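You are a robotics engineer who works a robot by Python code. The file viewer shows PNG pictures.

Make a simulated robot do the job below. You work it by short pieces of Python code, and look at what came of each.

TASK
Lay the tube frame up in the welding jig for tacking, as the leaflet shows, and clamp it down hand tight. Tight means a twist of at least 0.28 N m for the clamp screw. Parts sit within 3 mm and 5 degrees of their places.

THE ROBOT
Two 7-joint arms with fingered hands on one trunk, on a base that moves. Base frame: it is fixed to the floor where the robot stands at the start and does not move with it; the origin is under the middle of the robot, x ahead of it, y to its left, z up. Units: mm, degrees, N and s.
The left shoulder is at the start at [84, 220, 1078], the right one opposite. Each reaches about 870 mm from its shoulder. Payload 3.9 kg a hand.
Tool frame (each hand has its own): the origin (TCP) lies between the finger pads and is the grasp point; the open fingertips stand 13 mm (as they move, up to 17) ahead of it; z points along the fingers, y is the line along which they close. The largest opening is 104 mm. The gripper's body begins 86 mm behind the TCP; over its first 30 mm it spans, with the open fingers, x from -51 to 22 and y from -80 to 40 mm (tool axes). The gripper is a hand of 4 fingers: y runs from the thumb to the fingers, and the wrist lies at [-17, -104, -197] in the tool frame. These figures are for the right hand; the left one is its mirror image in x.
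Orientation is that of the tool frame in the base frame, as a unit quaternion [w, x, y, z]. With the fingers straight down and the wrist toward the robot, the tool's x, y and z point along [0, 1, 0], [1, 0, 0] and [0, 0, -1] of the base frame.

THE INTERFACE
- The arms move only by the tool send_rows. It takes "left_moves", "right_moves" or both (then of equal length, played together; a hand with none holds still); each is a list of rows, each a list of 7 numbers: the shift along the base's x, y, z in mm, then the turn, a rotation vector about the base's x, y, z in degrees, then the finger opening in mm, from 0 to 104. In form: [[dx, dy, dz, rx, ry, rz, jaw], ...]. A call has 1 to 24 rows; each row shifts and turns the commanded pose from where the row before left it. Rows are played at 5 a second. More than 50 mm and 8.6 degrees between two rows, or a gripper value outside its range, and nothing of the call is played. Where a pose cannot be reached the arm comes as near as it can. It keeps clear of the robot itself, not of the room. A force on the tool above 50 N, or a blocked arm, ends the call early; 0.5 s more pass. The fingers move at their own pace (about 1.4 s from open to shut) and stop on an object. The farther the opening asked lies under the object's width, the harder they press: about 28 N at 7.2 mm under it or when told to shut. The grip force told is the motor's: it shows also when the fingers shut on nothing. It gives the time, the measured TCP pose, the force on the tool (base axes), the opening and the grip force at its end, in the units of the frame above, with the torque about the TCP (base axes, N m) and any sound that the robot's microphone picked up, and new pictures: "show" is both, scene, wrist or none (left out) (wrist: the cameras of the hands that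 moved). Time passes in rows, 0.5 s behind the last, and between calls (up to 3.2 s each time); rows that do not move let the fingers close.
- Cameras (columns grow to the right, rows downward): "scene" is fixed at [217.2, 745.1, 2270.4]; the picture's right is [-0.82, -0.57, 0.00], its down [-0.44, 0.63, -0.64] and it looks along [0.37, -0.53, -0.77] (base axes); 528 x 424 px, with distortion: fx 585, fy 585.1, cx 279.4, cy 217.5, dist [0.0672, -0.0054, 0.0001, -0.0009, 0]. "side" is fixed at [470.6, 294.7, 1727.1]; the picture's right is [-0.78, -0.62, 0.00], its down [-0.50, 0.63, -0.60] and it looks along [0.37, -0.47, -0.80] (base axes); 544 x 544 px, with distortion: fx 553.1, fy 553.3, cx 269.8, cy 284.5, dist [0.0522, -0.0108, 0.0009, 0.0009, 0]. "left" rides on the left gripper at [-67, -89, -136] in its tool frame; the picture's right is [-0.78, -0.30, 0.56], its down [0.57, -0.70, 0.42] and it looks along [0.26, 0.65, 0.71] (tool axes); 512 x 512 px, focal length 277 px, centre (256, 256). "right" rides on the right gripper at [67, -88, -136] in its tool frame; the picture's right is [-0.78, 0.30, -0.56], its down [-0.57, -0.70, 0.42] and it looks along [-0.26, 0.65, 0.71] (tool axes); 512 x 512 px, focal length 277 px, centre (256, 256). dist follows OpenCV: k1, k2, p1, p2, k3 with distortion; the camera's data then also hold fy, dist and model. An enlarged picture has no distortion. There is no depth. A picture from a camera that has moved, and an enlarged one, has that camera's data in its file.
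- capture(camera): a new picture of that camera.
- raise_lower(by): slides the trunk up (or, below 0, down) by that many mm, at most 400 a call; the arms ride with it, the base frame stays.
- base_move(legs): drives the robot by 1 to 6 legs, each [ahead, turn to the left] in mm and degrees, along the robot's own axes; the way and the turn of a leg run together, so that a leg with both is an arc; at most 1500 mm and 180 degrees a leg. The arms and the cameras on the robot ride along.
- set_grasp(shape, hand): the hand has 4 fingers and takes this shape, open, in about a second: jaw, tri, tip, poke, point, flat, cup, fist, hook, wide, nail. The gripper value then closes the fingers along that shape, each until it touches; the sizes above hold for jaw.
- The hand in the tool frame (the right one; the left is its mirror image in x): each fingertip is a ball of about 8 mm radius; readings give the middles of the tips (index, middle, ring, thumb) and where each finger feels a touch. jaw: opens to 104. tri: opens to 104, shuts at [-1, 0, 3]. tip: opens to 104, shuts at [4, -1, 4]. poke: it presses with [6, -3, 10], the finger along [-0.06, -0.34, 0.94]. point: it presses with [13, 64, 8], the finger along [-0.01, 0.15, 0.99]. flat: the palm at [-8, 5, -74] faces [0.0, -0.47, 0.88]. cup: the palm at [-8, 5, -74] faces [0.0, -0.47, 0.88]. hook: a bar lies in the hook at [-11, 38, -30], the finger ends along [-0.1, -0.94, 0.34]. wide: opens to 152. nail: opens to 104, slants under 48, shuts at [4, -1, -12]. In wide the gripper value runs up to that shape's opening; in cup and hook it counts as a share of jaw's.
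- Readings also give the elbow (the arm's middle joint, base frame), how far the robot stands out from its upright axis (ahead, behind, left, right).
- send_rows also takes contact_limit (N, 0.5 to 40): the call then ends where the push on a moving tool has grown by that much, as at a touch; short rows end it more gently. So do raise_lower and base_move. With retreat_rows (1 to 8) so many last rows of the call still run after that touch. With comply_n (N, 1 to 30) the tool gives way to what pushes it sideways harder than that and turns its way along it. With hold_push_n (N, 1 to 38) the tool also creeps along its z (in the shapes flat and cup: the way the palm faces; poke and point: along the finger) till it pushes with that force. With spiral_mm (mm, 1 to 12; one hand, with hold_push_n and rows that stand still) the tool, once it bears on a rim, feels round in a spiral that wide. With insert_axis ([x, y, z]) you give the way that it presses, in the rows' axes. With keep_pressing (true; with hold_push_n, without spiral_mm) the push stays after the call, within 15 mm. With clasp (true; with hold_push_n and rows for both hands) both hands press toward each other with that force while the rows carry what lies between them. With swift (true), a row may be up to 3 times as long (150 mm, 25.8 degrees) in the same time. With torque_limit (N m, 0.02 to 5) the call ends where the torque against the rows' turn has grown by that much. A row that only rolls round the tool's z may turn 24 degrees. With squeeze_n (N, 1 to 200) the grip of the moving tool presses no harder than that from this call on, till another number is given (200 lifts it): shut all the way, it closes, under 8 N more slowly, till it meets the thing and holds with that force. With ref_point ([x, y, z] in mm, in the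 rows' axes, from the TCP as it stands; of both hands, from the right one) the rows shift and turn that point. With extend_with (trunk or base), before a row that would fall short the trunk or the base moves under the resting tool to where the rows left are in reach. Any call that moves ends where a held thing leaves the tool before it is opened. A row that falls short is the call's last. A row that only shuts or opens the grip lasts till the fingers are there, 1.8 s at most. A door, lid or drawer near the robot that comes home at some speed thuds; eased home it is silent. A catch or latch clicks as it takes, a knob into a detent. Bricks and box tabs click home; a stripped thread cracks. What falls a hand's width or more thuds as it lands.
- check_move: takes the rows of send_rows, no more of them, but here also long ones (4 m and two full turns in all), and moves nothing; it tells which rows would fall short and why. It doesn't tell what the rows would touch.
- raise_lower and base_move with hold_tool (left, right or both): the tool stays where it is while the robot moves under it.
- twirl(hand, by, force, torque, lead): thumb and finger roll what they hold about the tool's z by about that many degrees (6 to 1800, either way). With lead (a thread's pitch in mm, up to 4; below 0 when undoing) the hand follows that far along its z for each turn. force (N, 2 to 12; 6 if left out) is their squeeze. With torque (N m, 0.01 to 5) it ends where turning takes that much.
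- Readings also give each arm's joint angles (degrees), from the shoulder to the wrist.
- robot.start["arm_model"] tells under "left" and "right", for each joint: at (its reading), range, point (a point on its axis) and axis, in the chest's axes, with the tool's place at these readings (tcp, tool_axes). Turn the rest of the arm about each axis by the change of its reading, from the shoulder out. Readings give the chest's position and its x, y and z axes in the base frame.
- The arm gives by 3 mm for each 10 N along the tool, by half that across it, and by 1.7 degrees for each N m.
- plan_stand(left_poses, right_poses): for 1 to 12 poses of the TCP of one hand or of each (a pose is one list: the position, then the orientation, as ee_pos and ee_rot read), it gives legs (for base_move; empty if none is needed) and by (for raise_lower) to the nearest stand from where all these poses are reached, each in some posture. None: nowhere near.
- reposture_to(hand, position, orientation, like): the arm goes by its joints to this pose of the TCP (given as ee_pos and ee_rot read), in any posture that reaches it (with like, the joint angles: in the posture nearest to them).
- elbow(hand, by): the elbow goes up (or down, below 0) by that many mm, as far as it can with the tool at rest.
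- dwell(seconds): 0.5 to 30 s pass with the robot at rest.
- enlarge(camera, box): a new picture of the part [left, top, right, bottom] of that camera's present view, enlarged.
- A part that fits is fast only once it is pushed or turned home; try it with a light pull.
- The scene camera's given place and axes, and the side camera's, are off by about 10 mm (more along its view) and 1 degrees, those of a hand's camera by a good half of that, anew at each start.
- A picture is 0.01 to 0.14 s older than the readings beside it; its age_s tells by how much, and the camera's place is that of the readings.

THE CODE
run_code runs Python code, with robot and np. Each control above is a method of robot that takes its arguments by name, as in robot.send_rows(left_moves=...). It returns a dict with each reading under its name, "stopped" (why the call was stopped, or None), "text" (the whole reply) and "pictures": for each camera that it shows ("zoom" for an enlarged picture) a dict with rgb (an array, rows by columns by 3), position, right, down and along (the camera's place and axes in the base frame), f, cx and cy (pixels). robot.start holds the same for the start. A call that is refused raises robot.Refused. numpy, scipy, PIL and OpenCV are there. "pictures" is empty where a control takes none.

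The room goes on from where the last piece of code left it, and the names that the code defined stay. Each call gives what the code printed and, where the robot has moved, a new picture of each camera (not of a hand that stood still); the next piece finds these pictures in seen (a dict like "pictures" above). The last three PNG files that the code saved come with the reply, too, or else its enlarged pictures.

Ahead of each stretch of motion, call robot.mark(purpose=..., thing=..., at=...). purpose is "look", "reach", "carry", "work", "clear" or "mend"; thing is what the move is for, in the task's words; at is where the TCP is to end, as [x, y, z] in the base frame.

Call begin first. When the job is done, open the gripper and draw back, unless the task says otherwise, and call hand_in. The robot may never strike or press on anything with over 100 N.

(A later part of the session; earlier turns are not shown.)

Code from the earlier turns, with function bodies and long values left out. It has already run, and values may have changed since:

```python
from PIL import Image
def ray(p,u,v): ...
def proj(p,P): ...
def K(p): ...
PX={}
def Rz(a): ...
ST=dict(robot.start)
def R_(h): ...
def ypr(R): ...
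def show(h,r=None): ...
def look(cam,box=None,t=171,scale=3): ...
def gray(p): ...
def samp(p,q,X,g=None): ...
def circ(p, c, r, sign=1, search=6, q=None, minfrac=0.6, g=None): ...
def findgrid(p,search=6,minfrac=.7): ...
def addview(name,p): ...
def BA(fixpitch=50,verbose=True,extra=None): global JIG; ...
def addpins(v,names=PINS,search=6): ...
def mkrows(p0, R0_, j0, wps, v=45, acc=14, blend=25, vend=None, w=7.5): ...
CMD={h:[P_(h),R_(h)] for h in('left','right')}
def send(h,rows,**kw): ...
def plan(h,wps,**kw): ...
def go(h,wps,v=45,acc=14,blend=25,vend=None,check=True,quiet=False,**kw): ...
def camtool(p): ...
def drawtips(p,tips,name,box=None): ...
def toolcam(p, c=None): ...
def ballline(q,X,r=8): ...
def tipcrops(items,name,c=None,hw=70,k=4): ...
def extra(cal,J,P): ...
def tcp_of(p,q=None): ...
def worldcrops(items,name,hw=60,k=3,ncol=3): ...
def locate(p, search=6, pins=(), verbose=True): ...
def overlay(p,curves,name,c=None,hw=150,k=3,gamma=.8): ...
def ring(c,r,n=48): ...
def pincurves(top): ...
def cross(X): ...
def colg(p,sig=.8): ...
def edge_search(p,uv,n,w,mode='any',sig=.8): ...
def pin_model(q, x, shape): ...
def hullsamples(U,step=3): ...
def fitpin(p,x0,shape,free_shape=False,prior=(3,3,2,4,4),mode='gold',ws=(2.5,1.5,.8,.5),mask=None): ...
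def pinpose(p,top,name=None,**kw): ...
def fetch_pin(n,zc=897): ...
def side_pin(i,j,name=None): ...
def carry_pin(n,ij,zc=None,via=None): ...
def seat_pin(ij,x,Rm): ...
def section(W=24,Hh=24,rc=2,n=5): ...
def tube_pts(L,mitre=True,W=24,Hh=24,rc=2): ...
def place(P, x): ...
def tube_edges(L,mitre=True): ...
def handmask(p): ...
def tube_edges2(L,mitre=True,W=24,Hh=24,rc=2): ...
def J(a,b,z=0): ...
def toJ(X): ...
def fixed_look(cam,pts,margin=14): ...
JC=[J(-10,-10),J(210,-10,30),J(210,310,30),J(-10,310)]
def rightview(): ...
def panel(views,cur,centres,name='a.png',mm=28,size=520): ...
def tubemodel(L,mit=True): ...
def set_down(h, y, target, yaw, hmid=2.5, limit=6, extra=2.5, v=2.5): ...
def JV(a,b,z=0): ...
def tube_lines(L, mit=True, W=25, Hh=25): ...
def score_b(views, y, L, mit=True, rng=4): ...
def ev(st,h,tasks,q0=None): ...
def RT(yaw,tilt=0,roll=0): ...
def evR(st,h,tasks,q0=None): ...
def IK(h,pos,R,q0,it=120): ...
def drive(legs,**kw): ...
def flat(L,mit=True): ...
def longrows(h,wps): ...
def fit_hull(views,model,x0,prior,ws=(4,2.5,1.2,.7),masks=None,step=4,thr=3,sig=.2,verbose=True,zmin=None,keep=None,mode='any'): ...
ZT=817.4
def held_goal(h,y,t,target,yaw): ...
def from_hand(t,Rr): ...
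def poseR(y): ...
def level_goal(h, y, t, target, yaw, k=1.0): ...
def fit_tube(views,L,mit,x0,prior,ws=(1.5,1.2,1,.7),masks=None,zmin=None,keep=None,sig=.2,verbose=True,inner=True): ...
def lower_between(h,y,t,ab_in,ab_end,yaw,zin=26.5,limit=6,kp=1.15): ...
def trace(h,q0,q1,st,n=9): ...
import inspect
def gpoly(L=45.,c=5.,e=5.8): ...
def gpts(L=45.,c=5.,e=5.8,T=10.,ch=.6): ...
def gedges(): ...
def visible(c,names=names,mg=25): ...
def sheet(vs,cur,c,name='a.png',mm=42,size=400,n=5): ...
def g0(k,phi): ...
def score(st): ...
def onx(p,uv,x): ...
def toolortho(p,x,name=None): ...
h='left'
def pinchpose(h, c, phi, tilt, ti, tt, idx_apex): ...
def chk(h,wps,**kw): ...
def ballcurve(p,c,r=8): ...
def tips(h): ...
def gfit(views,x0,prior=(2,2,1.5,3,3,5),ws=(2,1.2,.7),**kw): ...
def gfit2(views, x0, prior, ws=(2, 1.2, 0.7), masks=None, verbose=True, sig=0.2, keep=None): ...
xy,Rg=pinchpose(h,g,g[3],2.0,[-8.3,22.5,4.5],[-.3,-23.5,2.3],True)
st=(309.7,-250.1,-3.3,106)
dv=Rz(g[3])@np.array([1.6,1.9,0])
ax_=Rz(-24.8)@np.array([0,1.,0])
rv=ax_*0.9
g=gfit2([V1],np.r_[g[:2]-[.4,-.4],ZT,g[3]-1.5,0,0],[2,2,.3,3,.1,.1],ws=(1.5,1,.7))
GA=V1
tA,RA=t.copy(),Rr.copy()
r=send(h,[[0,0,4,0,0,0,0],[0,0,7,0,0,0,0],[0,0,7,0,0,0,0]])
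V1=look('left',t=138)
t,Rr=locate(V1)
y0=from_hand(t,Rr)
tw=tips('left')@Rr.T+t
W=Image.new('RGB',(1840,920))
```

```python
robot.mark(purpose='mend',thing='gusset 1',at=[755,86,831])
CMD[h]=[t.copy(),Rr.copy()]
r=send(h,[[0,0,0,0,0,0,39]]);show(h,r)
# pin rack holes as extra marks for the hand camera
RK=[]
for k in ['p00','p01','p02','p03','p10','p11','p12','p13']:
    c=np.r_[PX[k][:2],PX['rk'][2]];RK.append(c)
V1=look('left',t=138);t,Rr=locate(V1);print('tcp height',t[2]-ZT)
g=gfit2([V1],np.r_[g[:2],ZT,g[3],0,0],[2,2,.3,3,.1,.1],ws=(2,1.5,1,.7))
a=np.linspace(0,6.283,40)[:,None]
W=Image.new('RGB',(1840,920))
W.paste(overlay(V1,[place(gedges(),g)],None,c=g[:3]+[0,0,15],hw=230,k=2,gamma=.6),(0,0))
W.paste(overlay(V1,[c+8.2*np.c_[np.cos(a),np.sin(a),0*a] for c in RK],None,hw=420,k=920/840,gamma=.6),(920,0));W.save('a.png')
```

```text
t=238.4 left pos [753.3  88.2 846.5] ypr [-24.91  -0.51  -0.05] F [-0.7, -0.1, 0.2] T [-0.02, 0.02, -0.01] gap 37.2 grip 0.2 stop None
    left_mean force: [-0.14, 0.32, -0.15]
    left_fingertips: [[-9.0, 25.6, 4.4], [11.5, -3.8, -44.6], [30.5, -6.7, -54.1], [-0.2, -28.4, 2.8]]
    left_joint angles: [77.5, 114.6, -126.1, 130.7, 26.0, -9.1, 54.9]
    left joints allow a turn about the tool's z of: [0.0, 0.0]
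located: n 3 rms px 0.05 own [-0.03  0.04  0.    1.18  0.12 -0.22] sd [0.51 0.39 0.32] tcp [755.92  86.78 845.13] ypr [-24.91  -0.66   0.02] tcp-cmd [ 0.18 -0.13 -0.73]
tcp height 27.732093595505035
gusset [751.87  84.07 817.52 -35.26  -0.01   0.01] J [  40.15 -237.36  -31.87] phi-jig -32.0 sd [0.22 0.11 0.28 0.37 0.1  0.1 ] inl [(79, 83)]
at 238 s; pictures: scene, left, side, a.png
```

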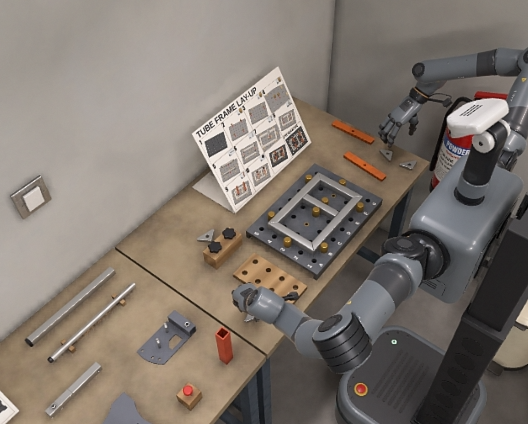

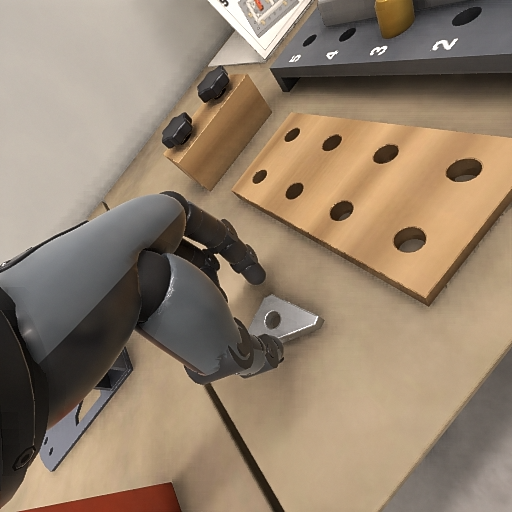

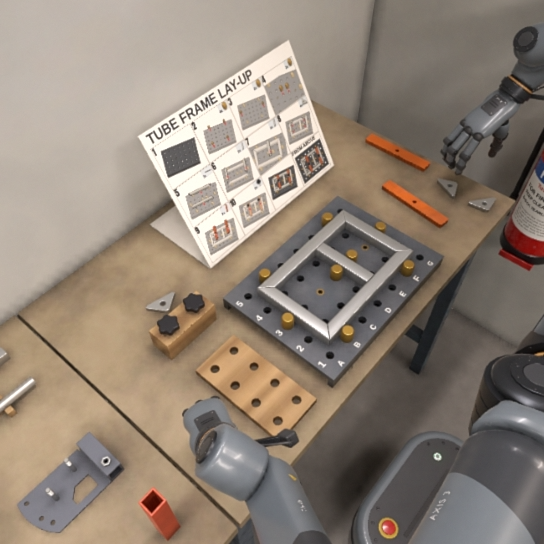

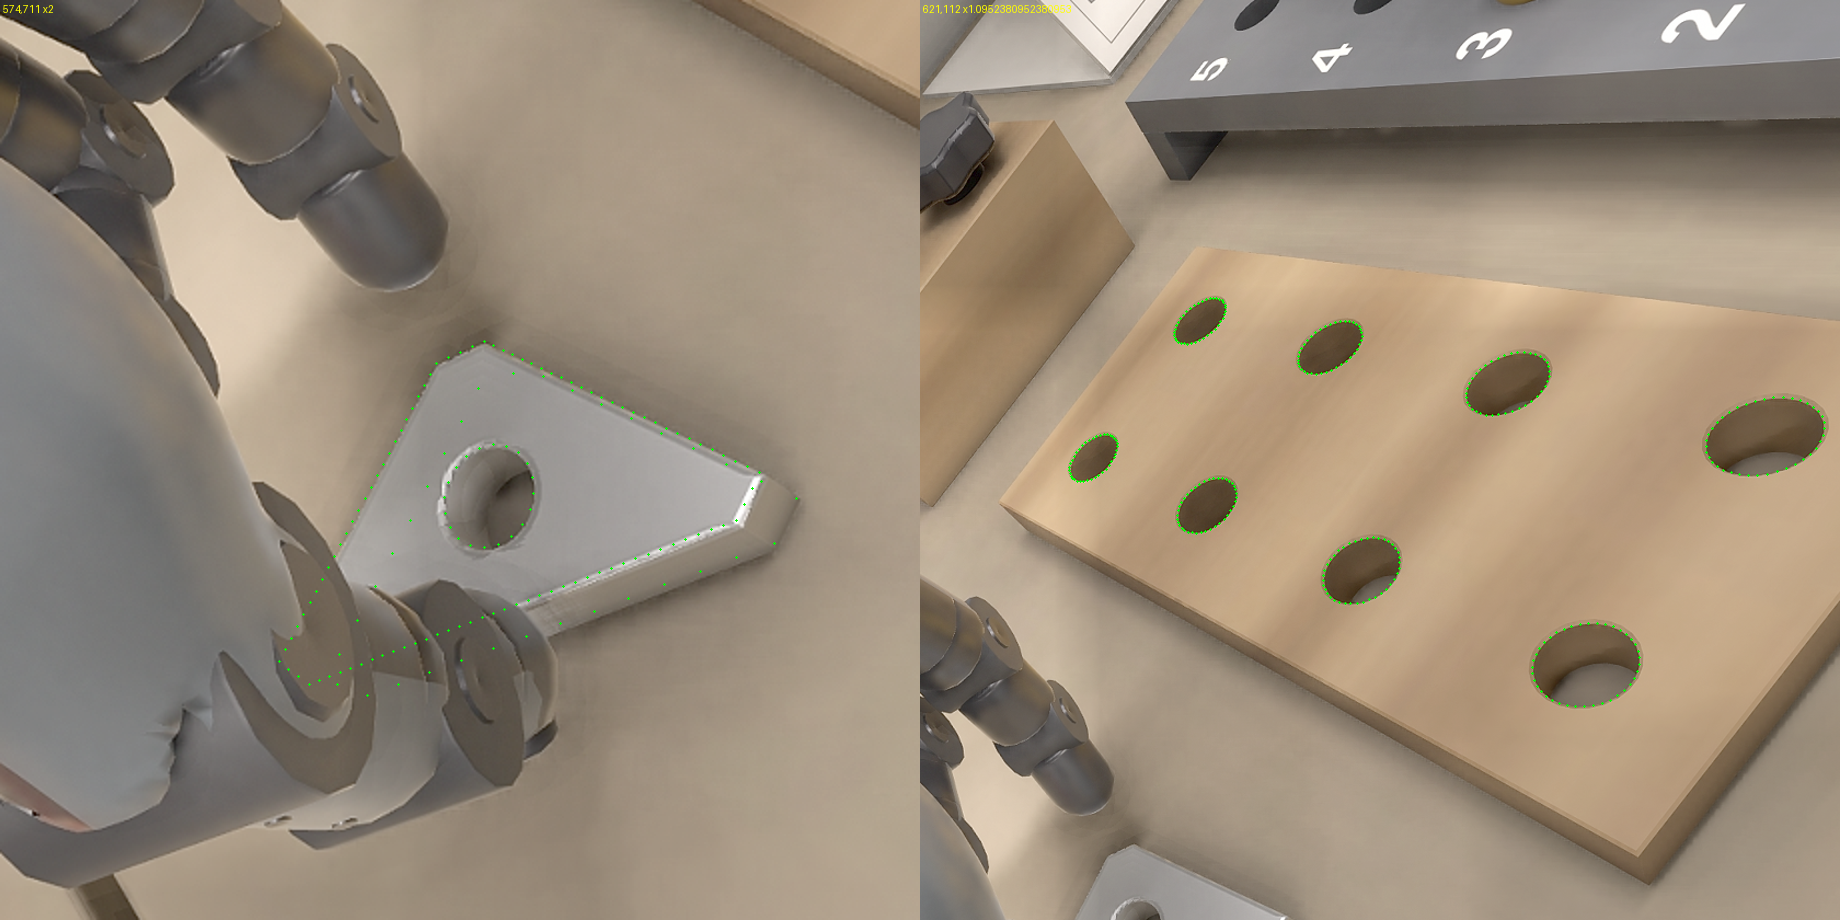

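```python
src=inspect.getsource(locate).replace("        if len(X)==0:","""        for c in EXTRA:
            q=K(p)
            if (c-q['position'])@q['along']<20 or np.linalg.norm(c-q['position'])>380: continue
            e=circ(p,c,8.2,1,3 if it==0 else 1,q,.6,g)
            if e and abs(e[1]-8.3)<.7: X.append(c);UV.append(proj(q,e[0]))
        if len(X)==0:""")
EXTRA=RK;locate_src=src;exec(src)
t,Rr=locate(V1);print('tcp height',t[2]-ZT)
g=gfit2([V1],np.r_[g[:2],ZT,g[3],0,0],[2,2,.3,3,.1,.1],ws=(1.5,1,.7))
g=g[:4].copy();g[2]=ZT;g[:2]-=.5*np.array([np.cos(np.radians(g[3])),np.sin(np.radians(g[3]))])
xy,Rg=pinchpose(h,g,g[3],0.9,[-8.7,23,4.3],[0,-25.5,2.8],True);print(xy,ypr(Rg))
CMD[h]=[t.copy(),Rr.copy()]
r=go(h,[(np.r_[xy,ZT+24],Rg),(np.r_[xy,ZT+13.6],)],v=3,acc=1.5,vend=.8,blend=1.5)
V1=look('left',t=138);t,Rr=locate(V1);print('tcp height',t[2]-ZT)
tw=tips('left')@Rr.T+t;print('tips in gusset frame',((tw-g[:3])@Rz(g[3]))[[0,3]].round(1))
overlay(V1,[place(gedges(),g),ballcurve(V1,tw[0]),ballcurve(V1,tw[3])],'a.png',c=g[:3]+[0,0,15],hw=230,k=2.2,gamma=.6)
```

```text
located: n 11 rms px 0.13 own [-0.1   0.04  0.06  0.95 -0.22 -0.49] sd [0.17 0.13 0.15] tcp [755.91  86.85 845.56] ypr [-24.91  -0.6    0.08] tcp-cmd [ 0.17 -0.06 -0.3 ]
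tcp height 28.158388695125723
gusset [752.07  84.17 817.58 -35.3   -0.01   0.01] J [  40.35 -237.47  -31.81] phi-jig -32.0 sd [0.22 0.11 0.28 0.38 0.1  0.1 ] inl [(81, 84)]
[754.59278651  87.89050119] [-25.12820668  -0.9          0.        ]
t=240.4 left pos [752.7  87.6 831.9] ypr [-24.91  -0.41   0.01] F [-0.7, 2.8, 9.7] T [0.07, 0.24, 0.0] gap 38.4 grip 0.0 stop None
    left_fingertips: [[-9.0, 25.6, 4.4], [11.5, -3.8, -44.6], [30.5, -6.7, -54.1], [-0.2, -28.4, 2.8]]
    left_touch: [[-13.2, 27.3, 13.1], -, -, [-3.3, -33.0, 12.3]]
    left_joint angles: [82.2, 111.9, -134.2, 125.3, 5.5, -5.3, 74.5]
    left joints allow a turn about the tool's z of: [340.0, -130.0]
located: n 10 rms px 0.13 own [-0.06 -0.01  0.09  0.52  0.25 -0.78] sd [0.2  0.12 0.16] tcp [754.6   87.66 831.88] ypr [-24.91  -0.5    0.11] tcp-cmd [ 0.01 -0.23  0.88]
tcp height 14.482669518413672
tips in gusset frame [[ 27.4   0.1  10.3]
 [-27.3  -1.   11.4]]
at 240 s; pictures: scene, left, side, a.png
```

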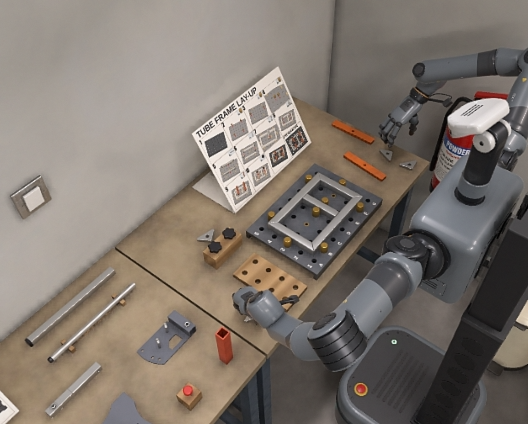

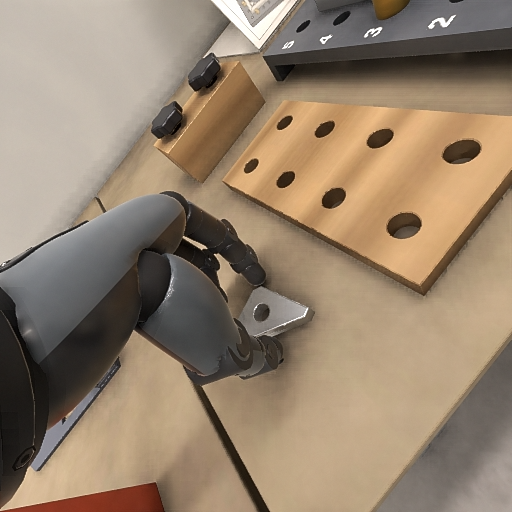

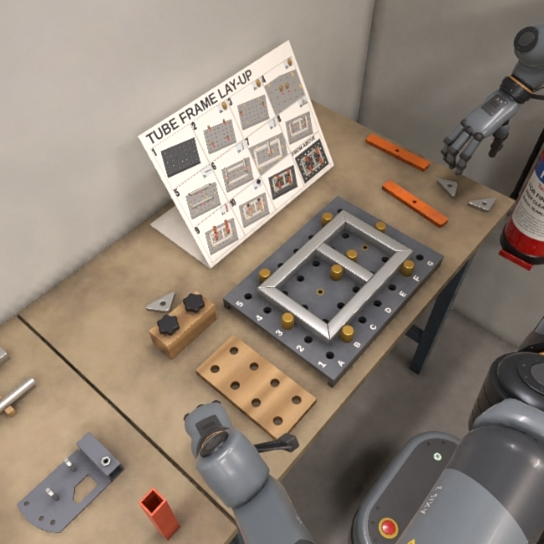

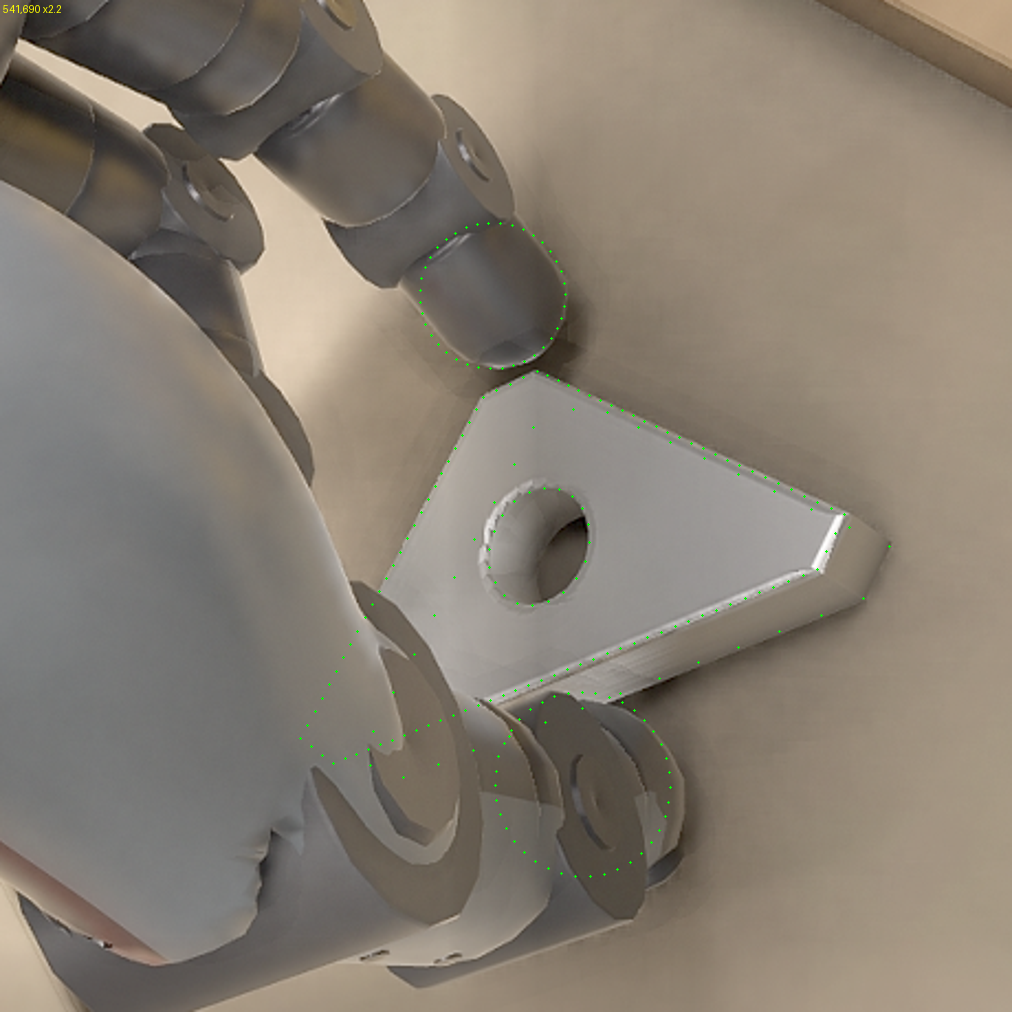

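```python
r=send(h,[[0,0,.5,0,0,0,39],[0,0,0,0,0,0,0]],squeeze_n=6);show(h,r)
V1=look('left',t=138);t,Rr=locate(V1);print('tcp height',t[2]-ZT)
tw=tips('left')@Rr.T+t;print('tips in gusset frame',((tw-g[:3])@Rz(g[3]))[[0,3]].round(1))
overlay(V1,[place(gedges(),g),ballcurve(V1,tw[0]),ballcurve(V1,tw[3])],'a.png',c=g[:3]+[0,0,15],hw=230,k=2.2,gamma=.6)
```

```text
t=241.3 left pos [753.1  87.9 834.1] ypr [-25.42  -0.74  -0.33] F [1.2, -0.9, 10.8] T [-0.12, 0.03, 0.0] gap 28.7 grip 0.1 stop None
    left_fingertips: [[-8.9, 20.7, 5.3], [11.5, -3.8, -44.6], [30.5, -6.7, -54.1], [0.6, -27.8, 3.4]]
    left_touch: [[-12.6, 22.9, 13.3], -, -, [-2.8, -32.5, 12.4]]
    left_joint angles: [82.3, 111.9, -134.3, 124.8, 4.6, -4.2, 75.3]
    left joints allow a turn about the tool's z of: [340.0, -120.0]
located: n 10 rms px 0.1 own [-0.12 -0.01 -0.02 -0.45 -0.26 -0.  ] sd [0.2  0.12 0.16] tcp [754.95  86.93 832.25] ypr [-25.42  -0.74  -0.17] tcp-cmd [ 0.35 -0.96  0.75]
tcp height 14.847387067555928
tips in gusset frame [[ 23.2  -1.3   9.8]
 [-26.2  -0.3  11.1]]
at 241 s; pictures: scene, left, side, a.png
```

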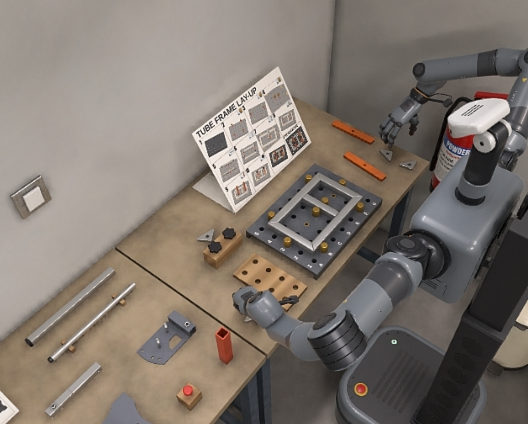

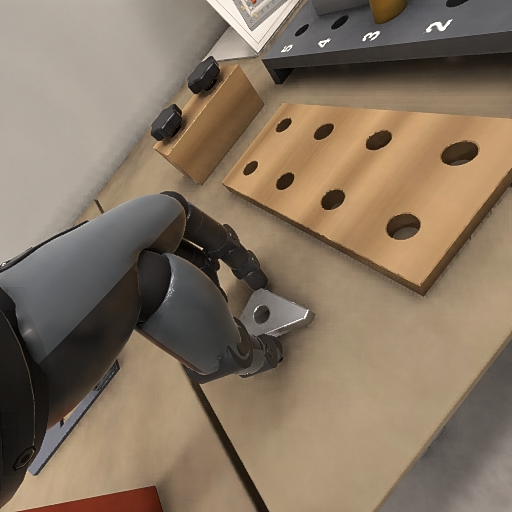

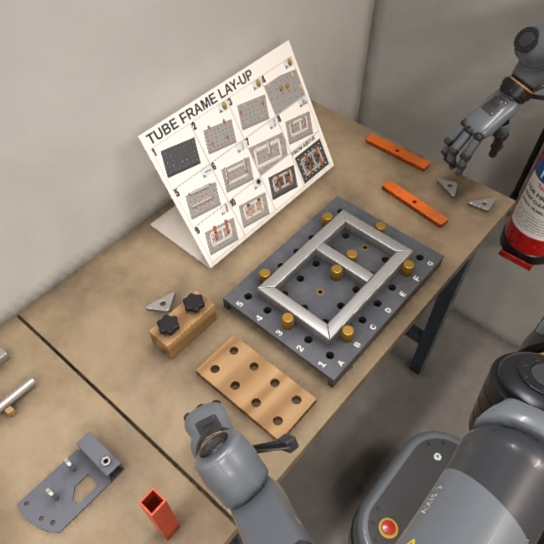

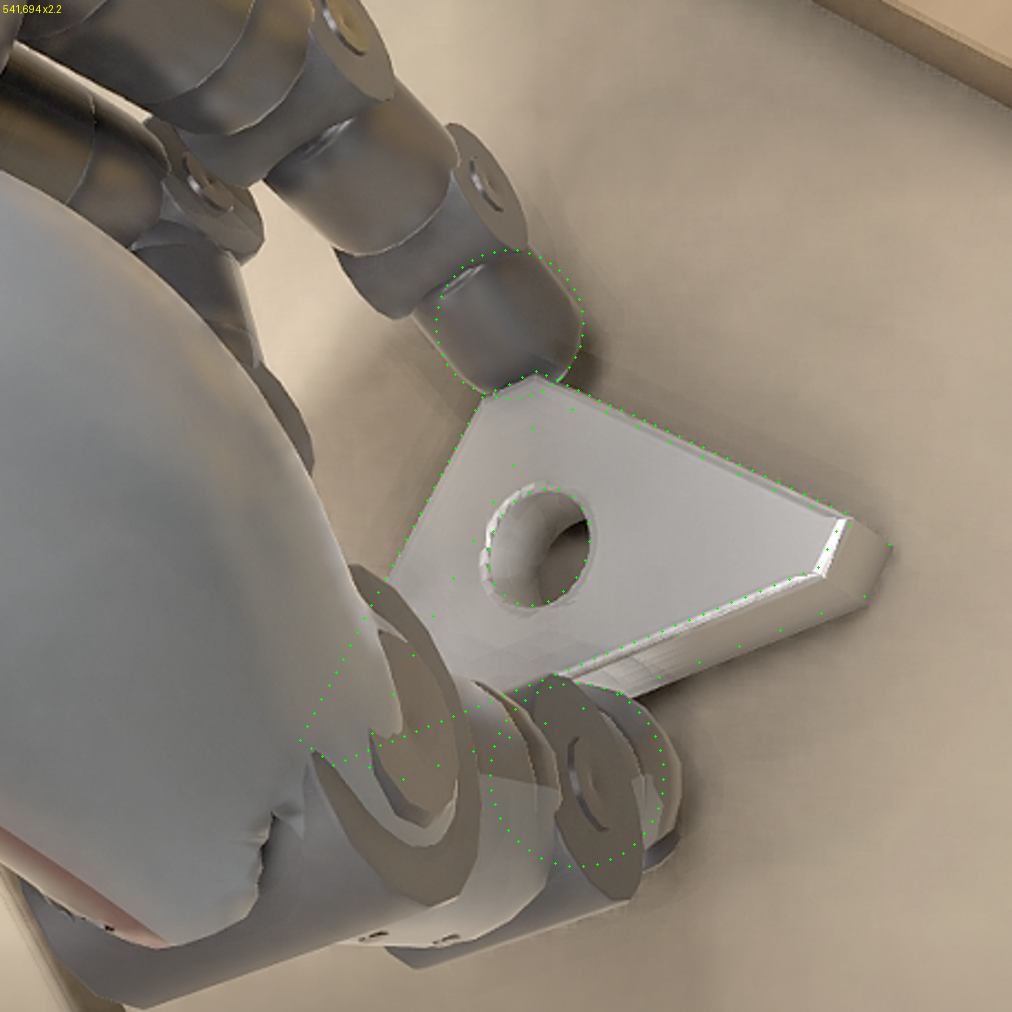

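```python
r=send(h,[[0,0,.7,0,0,0,0]]+[[0,0,0,0,0,0,0]]*3,squeeze_n=6);show(h,r)
V1=look('left',t=138);t,Rr=locate(V1);print('tcp height',t[2]-ZT)
tw=tips('left')@Rr.T+t;print('tips in gusset frame',((tw-g[:3])@Rz(g[3]))[[0,3]].round(1))
overlay(V1,[place(gedges(),g),ballcurve(V1,tw[0]),ballcurve(V1,tw[3])],'a.png',c=g[:3]+[0,0,15],hw=230,k=2.2,gamma=.6)
```

```text
t=242.6 left pos [752.4  88.8 833.6] ypr [-25.32  -0.96  -0.2 ] F [0.7, -0.8, 0.1] T [-0.03, -0.01, -0.01] gap 24.8 grip 6.1 stop None
    left_mean force: [-0.05, -0.88, 0.63]
    left_fingertips: [[-7.7, 18.7, 4.7], [11.3, -3.1, -54.1], [30.1, -6.8, -62.0], [0.7, -26.4, 2.5]]
    left_touch: [[-7.3, 13.0, 5.5], -, -, [-0.5, -19.5, 2.5]]
    left_joint angles: [82.8, 112.4, -134.9, 124.8, 3.1, -3.9, 76.3]
    left joints allow a turn about the tool's z of: [340.0, -130.0]
located: n 10 rms px 0.11 own [-0.01  0.04  0.    1.07  0.44 -1.03] sd [0.2  0.12 0.15] tcp [754.42  88.66 832.53] ypr [-25.36  -0.91  -0.14] tcp-cmd [-0.18  0.77  0.33]
tcp height 15.127071275046546
tips in gusset frame [[ 19.6   0.7  10.7]
 [-26.3   1.2  12.2]]
at 243 s; pictures: scene, left, side, a.png
```

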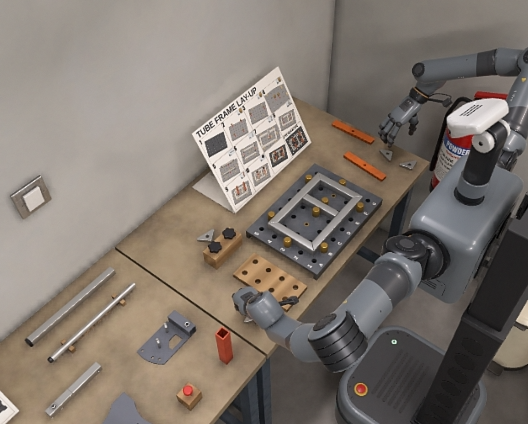

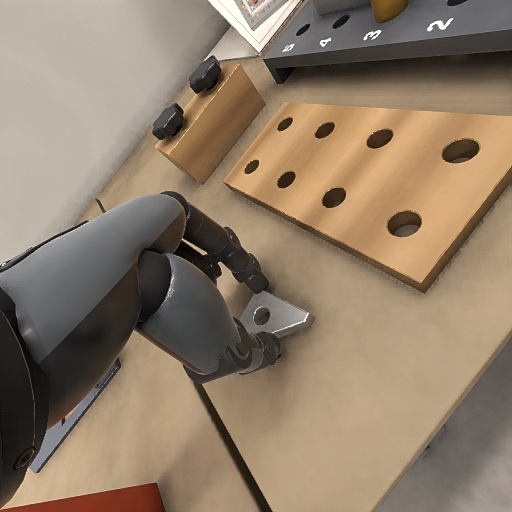

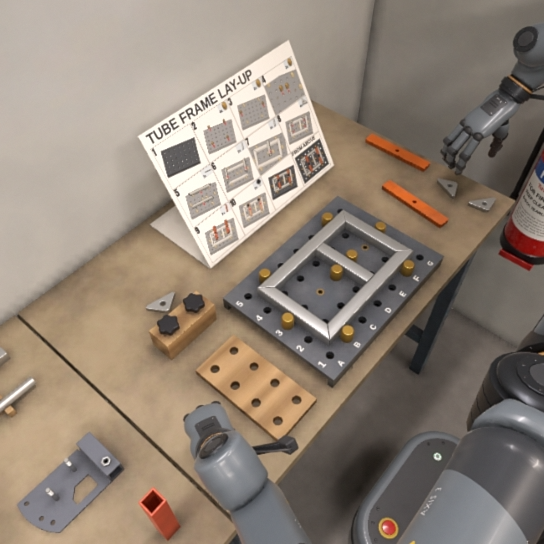

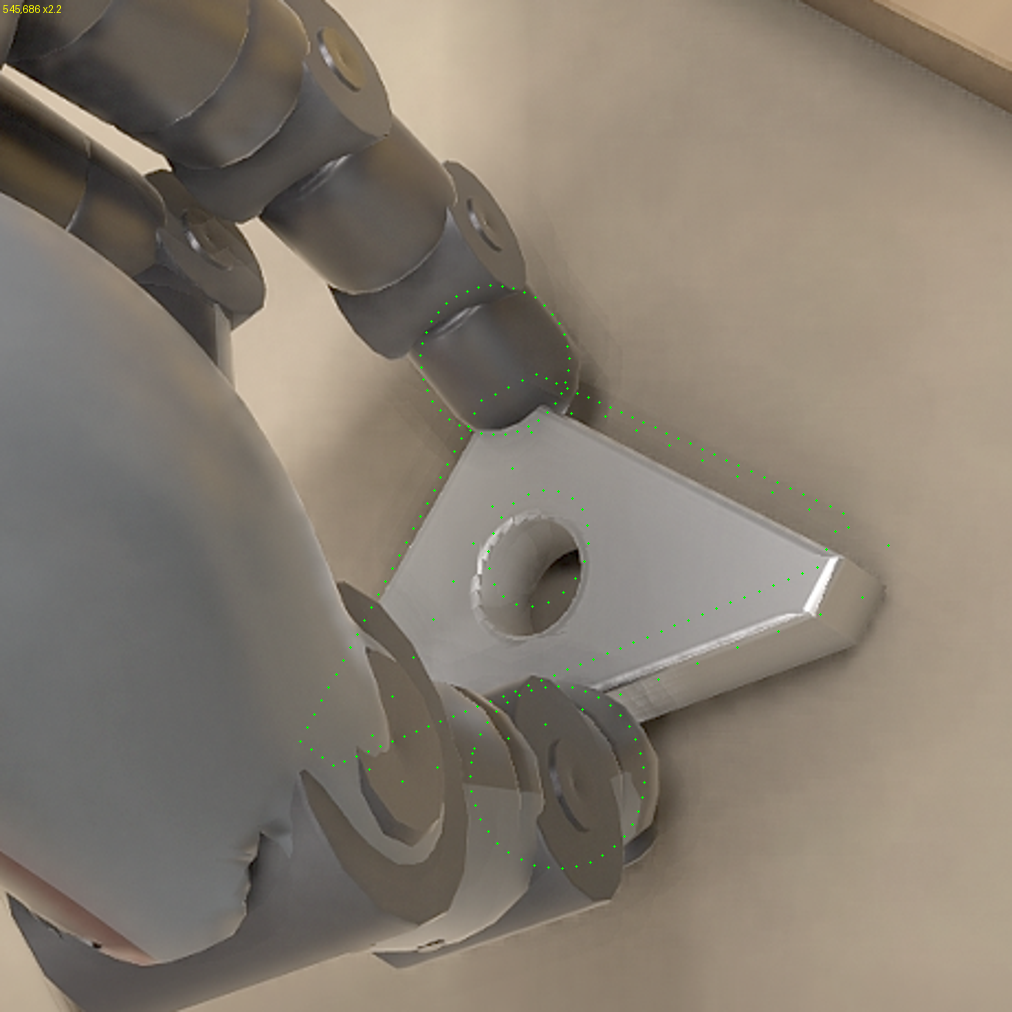

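```python
d_=np.array([np.cos(np.radians(g[3])),np.sin(np.radians(g[3]))])
g=gfit2([V1],np.r_[g[:2]-3*d_,ZT,g[3]-2,0,0],[2,2,.3,3,.1,.1],ws=(1.5,1,.7))
GA=V1;tA,RA=t.copy(),Rr.copy();tube_t=RA.T@(g[:3]-tA);tube_R=RA.T@Rz(g[3])
CMD[h]=[t.copy(),Rr.copy()]
robot.mark(purpose='carry',thing='gusset 1',at=[float(v) for v in J(125,75,14).round()])
r=send(h,[[0,0,4,0,0,0,0],[0,0,7,0,0,0,0],[0,0,7,0,0,0,0]]);show(h,r)
V1=look('left',t=138);t,Rr=locate(V1)
y0=from_hand(t,Rr)
tw=tips('left')@Rr.T+t
W=Image.new('RGB',(1840,920))
W.paste(overlay(GA,[place(gedges(),g)],None,c=g[:3]+[0,0,15],hw=230,k=2,gamma=.6),(0,0))
W.paste(overlay(V1,[place(gedges(),y0),ballcurve(V1,tw[0]),ballcurve(V1,tw[3])],None,c=y0[:3]+[0,0,15],hw=230,k=2,gamma=.6),(920,0));W.save('a.png')
```

```text
gusset [749.25  86.69 817.46 -36.94   0.     0.  ] J [  37.39 -239.83  -31.93] phi-jig -33.7 sd [0.26 0.14 0.3  0.49 0.1  0.1 ] inl [(56, 61)]
t=243.6 left pos [752.   88.  852.3] ypr [-25.32  -1.02  -0.1 ] F [1.0, 0.6, -0.8] T [-0.01, 0.0, 0.0] gap 26.2 grip 6.2 stop None
    left_fingertips: [[-7.7, 18.7, 4.7], [11.0, -2.9, -57.0], [30.0, -6.4, -63.6], [0.7, -26.4, 2.5]]
    left_touch: [[-7.5, 13.5, 4.6], -, -, [0.8, -19.5, 2.4]]
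    left_joint angles: [71.7, 115.9, -119.4, 132.2, 30.8, -8.8, 50.4]
    left joints allow a turn about the tool's z of: [0.0, 0.0]
located: n 11 rms px 0.15 own [-0.11 -0.07  0.09  0.28  0.83 -0.79] sd [0.19 0.14 0.16] tcp [753.57  87.74 851.36] ypr [-25.42  -0.92  -0.14] tcp-cmd [-0.84 -0.92  0.84]
at 244 s; pictures: scene, left, side, a.png
```

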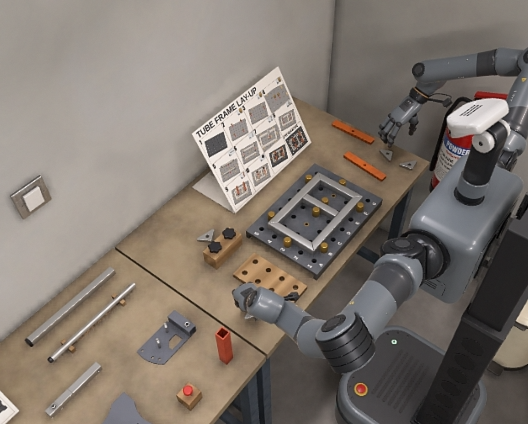

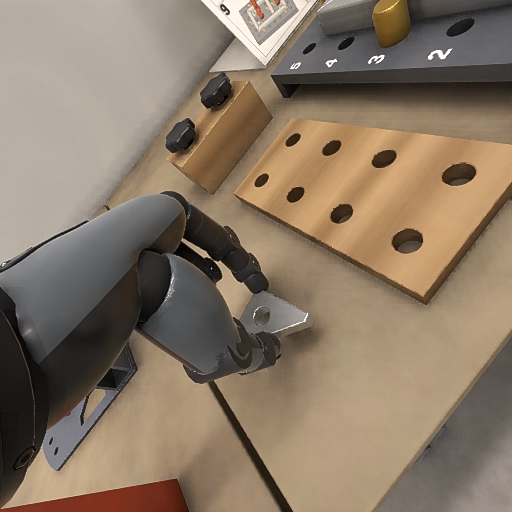

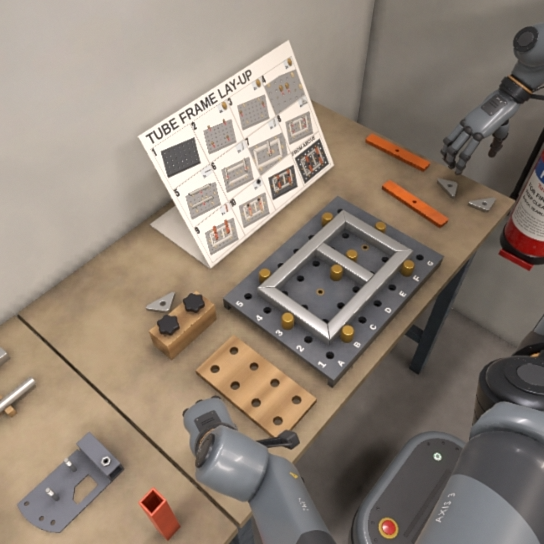

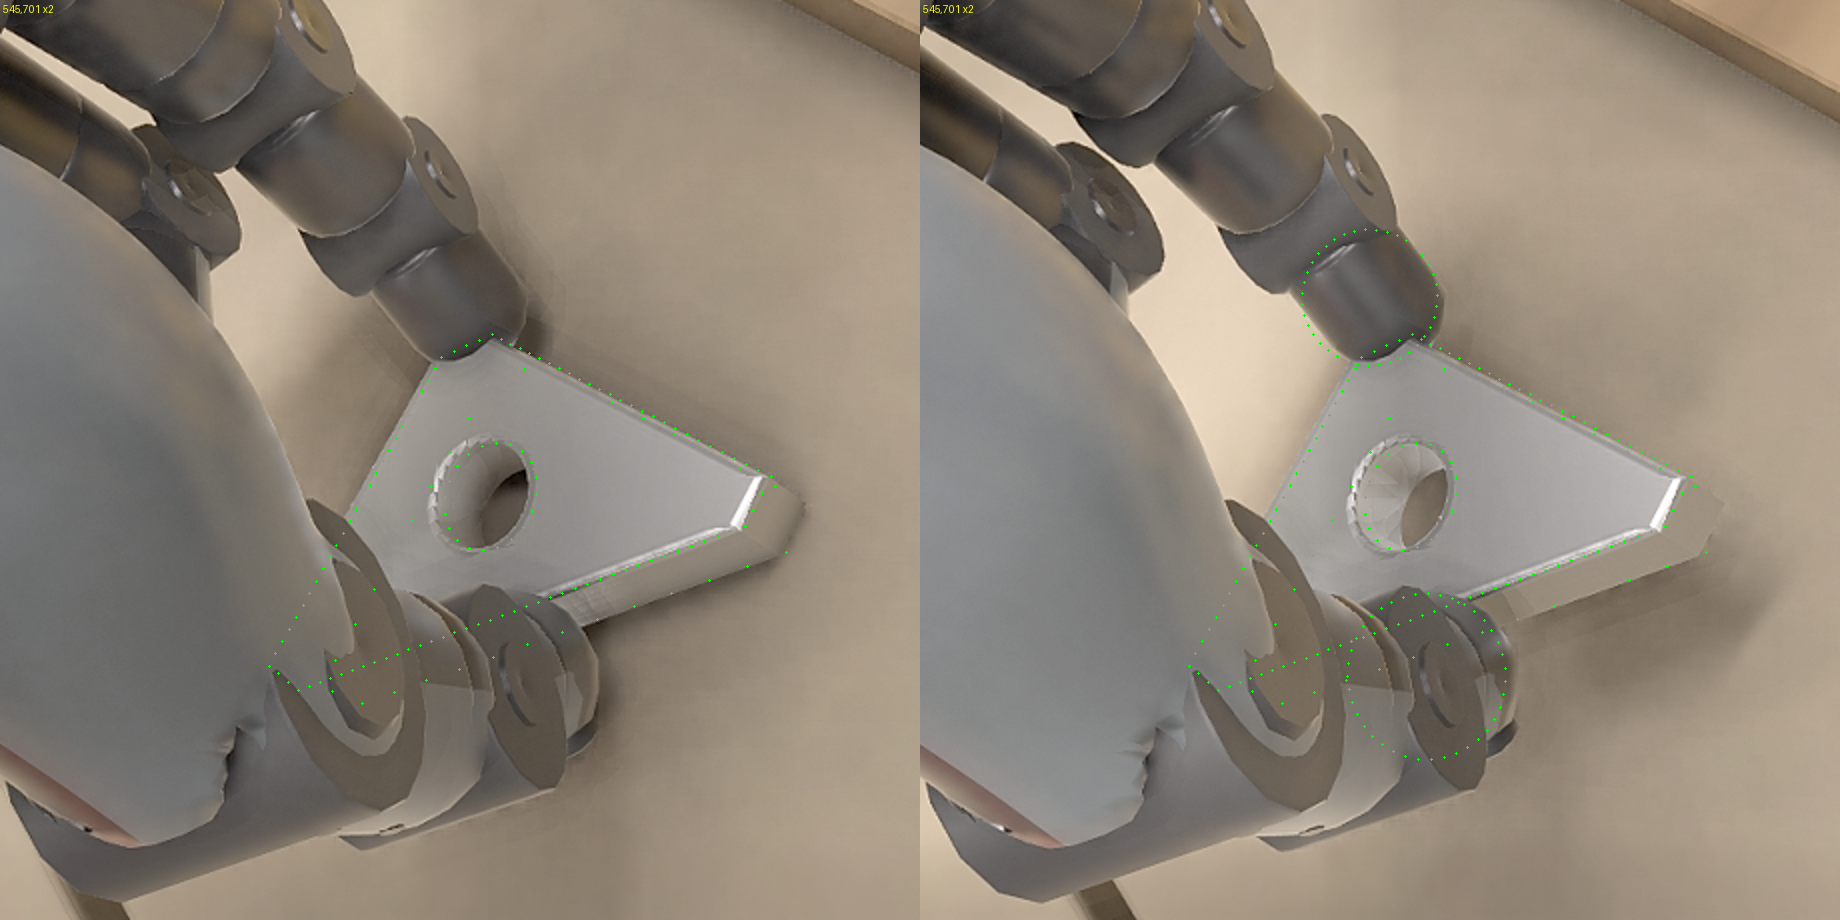

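```python
CORN={'FL':(162.8,37.45,-1,1),'NL':(36.8,37.45,1,1),'FR':(162.8,262.3,-1,-1),'NR':(36.8,262.3,1,-1)}
def cpos(k,u,v,z=0):
    a,b,sa,sb=CORN[k];return J(a+sa*u,b+sb*v,z)
def cphi(k,th=45):
    d=cpos(k,0,0)-cpos(k,np.cos(np.radians(th)),np.sin(np.radians(th)));return np.degrees(np.arctan2(d[1],d[0]))
def cuv(k,p):
    a,b,sa,sb=CORN[k];j=toJ(p);return np.array([(j[0]-a)*sa,(j[1]-b)*sb,j[2]])
def hand_for(y,t,Rr,target,phi):
    dR=Rz(phi-y[3]);return np.array(target)+dR@(t-y[:3]),dR@Rr
y=y0.copy();CMD[h]=[t.copy(),Rr.copy()]
e,Rg=hand_for(y,t,RT(ypr(Rr)[0],.9),cpos('FL',44.5,44.5,31),cphi('FL'));print(e,ypr(Rg),toJ(e))
wps=[(t+[3,-10,40],RT(-22,.9)),(np.array([790,-60,918.]),RT(8,.9)),(e+[-4,22,18],RT(ypr(Rg)[0]-6,.9)),(e,Rg)]
rows=plan(h,wps,v=34,acc=9);print(len(rows))
r=go(h,wps,v=34,acc=9)
V1=look('left',t=138);t,Rr=locate(V1)
y0=from_hand(t,Rr)
V2=look('right',t=138);locate(V2)
V3=fixed_look('side',JC)
panel([V1,V2,V3],[place(gedges(),y0)],[y0[:3]+[0,0,5]],mm=70,size=640)
```

```text
[ 810.65334294 -233.75283339  895.45875411] [53.29543169 -0.9         0.        ] [117.07760708  76.56477212  46.06781184]
15
t=249.1 left pos [ 808.5 -231.5  895.8] ypr [53.64 -0.87 -0.08] F [0.4, -0.8, -0.9] T [0.0, -0.01, 0.03] gap 25.6 grip 5.4 stop None
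    left_fingertips: [[-8.2, 17.9, 4.4], [11.0, -2.9, -57.0], [30.2, -4.8, -63.4], [0.1, -26.9, 3.1]]
    left_touch: [[-7.0, 12.9, 5.0], -, -, [-1.0, -19.7, 3.8]]
    left_joint angles: [73.1, 37.3, -83.6, 116.1, 55.6, -113.2, 148.6]
    left joints allow a turn about the tool's z of: [120.0, -20.0]
located: n 6 rms px 0.13 own [-0.03  0.01 -0.02  2.23 -0.57 -1.84] sd [0.26 0.25 0.14] tcp [ 811.01 -232.74  895.12] ypr [53.52 -1.06 -0.06] tcp-cmd [ 0.36  1.02 -0.33]
located: n 7 rms px 0.09 own [-0.03 -0.01 -0.11  0.08  1.99 -0.98] sd [0.43 0.34 0.41] tcp [ 703.75 -695.52  924.9 ] ypr [63.93 -0.12 -0.09] tcp-cmd [ 0.06  0.11 -0.4 ]
at 249 s; pictures: scene, left, side, a.png
```

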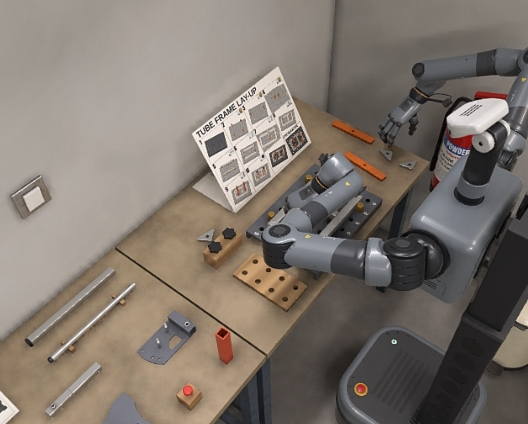

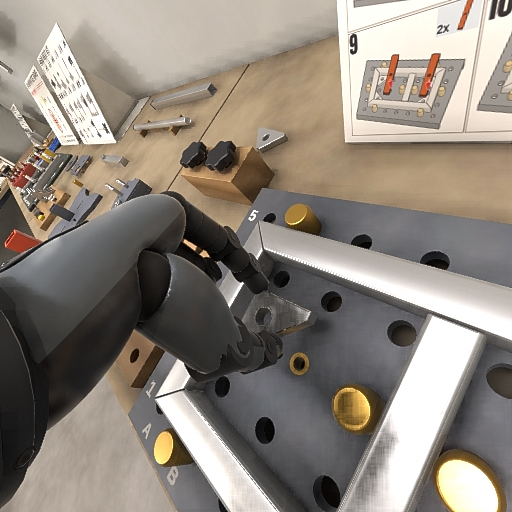

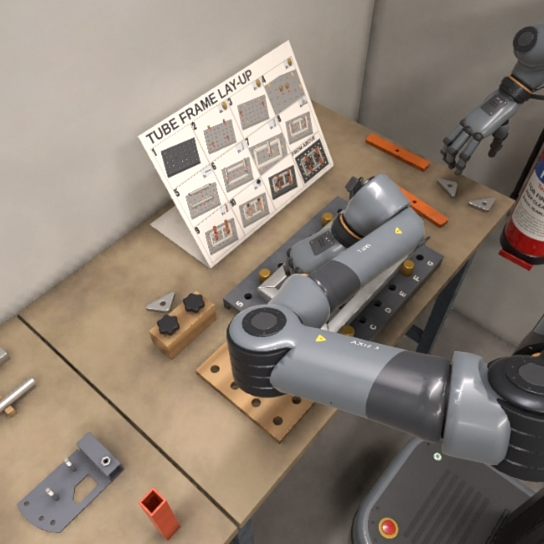

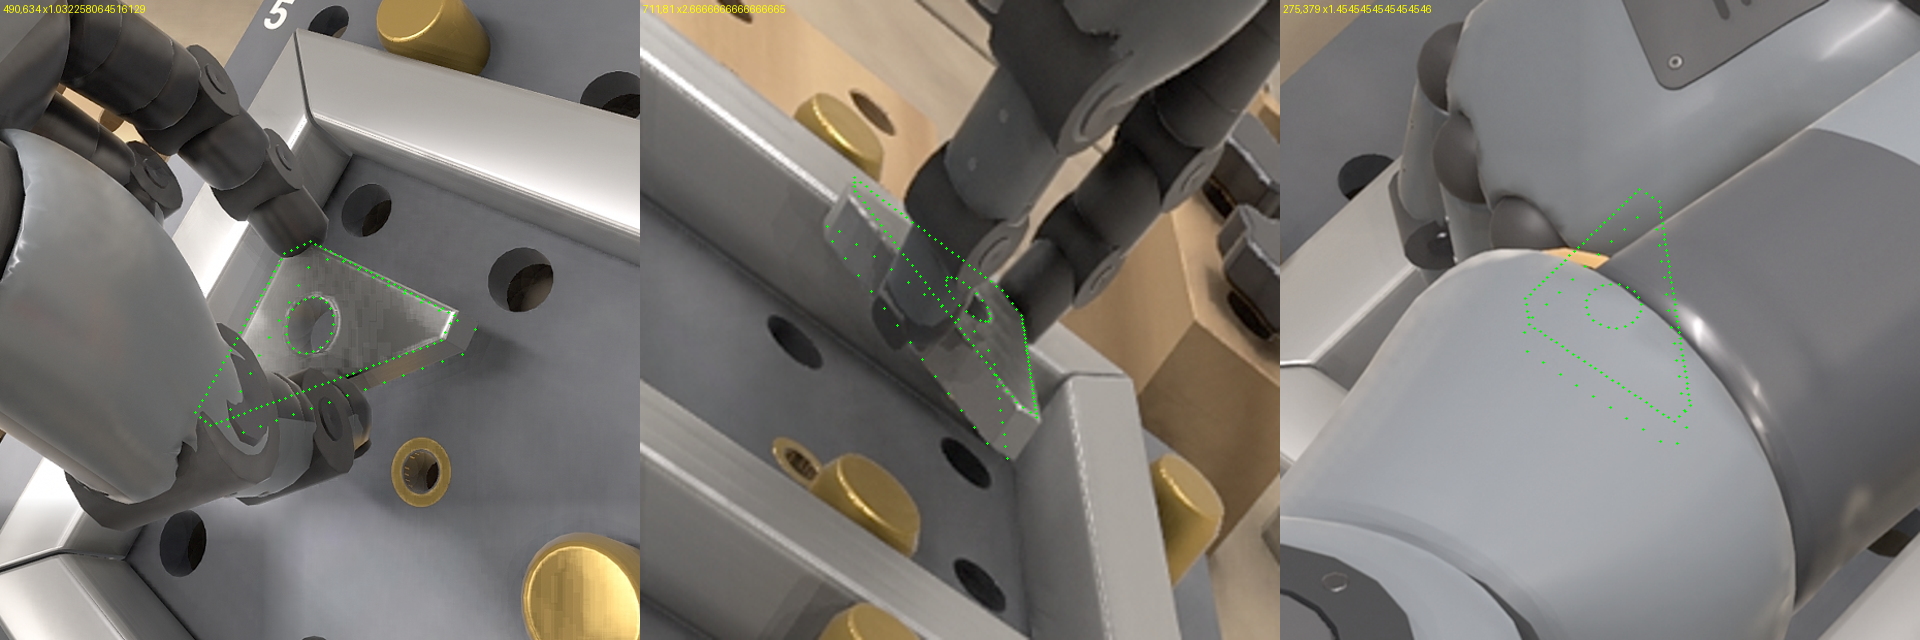

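```python
def tri2(pairs):
    A=np.zeros((3,3));b=np.zeros(3)
    for p,uv in pairs:
        q=K(p);d=ray(q,*uv);M=np.eye(3)-np.outer(d,d);A+=M;b+=M@q['position']
    X=np.linalg.solve(A,b);return X,[np.round(proj(K(p),X)-uv,1) for p,uv in pairs]
for n,a_,b_ in [('DIP',(764.2,789),(884.2,186)),('PIP',(696.4,711.5),(923.6,149.6)),('thIP',(810.7,1036),(846,176.6)),('thMCP',(727,1007),(880.9,123.4))]:
    X,e_=tri2([(V1,a_),(V2,b_)]);print(n,((X-t)@Rr).round(1),e_)
y=gfit2([V1,V2],y0,[1,1,1,2,3,5],ws=(1.5,1,.7))
print(cuv('FL',y),cphi('FL'))
CMD[h][0]=t.copy()
TH104=np.array([-.3,-59.4,1.2]);IX104=np.array([-12.3,58.2,3.2])
def pushpose(h,tip,ball,R): return np.array(ball)-R@tip
for yaw in (47,40,30):
    Rp=RT(yaw,15);s0=pushpose(h,TH104,cpos('FL',64,64,10.5),Rp);s1=pushpose(h,TH104,cpos('FL',31.6,31.6,10.5),Rp)
    print(yaw,'index at start/end',cuv('FL',s0+Rp@IX104).round(),cuv('FL',s1+Rp@IX104).round())
    chk(h,[(t-[0,0,31],CMD[h][1]),(t,CMD[h][1]),(s0+[0,0,15],Rp),(s0,Rp),(s1,Rp)])
    evR(st,h,[('s0',s0,Rp),('s1',s1,Rp)],q0=ST['left_joint angles'])
```

```text
DIP [-17.6  24.2  -7.7] [array([ 2. , -1.2]), array([-0.5, -0.9])]
PIP [-21.9  28.7 -34.5] [array([ 7.3, -3.9]), array([-1.4, -3.1])]
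thIP [-11.  -35.7 -15.7] [array([ 1.9, -1. ]), array([-0.3, -0.8])]
thMCP [-12.3 -38.2 -45. ] [array([-3. ,  1.3]), array([0.3, 1.1])]
gusset [ 812.4  -239.12  880.42   43.75   -1.62    0.07] J [119.13  81.82  31.02] phi-jig 47.0 sd [0.14 0.19 0.11 0.43 0.37 0.25] inl [(60, 65), (84, 128)]
[43.66576349 44.37492505 31.02462973] 41.70999837703243
47 index at start/end [-18. -16.  39.] [-51. -49.  39.]
every row is in reach
left fingertips at the last pose, as now bent (base frame): [[881.0, -177.0, 878.0], [842.0, -190.0, 931.0], [826.0, -180.0, 937.0], [846.0, -203.0, 867.0]]
s0 left e 0 m 13 [  93   32 -109  114   59 -102  156] elbow [ 701.  -12. 1218.] wrist(chest) [ 407.  -42. -138.]
s1 left e 0 m 13 [  87   38 -106  112   51 -102  148] elbow [ 696.   25. 1198.] wrist(chest) [ 440.   -9. -138.]
40 index at start/end [-27.  -6.  39.] [-60. -38.  39.]
every row is in reach
left fingertips at the last pose, as now bent (base frame): [[887.0, -184.0, 878.0], [847.0, -193.0, 931.0], [832.0, -181.0, 937.0], [849.0, -206.0, 867.0]]
s0 left e 0 m 12 [  88   35 -107  116   49 -103  149] elbow [ 699.    8. 1199.] wrist(chest) [ 400.  -32. -138.]
s1 left e 0 m 13 [  82   41 -102  113   42 -102  141] elbow [ 691.   44. 1177.] wrist(chest) [ 433.    0. -138.]
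30 index at start/end [-38.  11.  39.] [-70. -21.  39.]
every row is in reach
left fingertips at the last pose, as now bent (base frame): [[893.0, -195.0, 878.0], [852.0, -197.0, 931.0], [839.0, -183.0, 937.0], [852.0, -210.0, 867.0]]
s0 left e 0 m 13 [  80   39 -102  117   35 -102  137] elbow [ 691.   37. 1164.] wrist(chest) [ 392.  -18. -138.]
s1 left e 0 m 17 [ 75  44 -98 115  30 -98 130] elbow [ 680.   68. 1152.] wrist(chest) [ 425.   15. -138.]
at 249 s; pictures: scene, side
```

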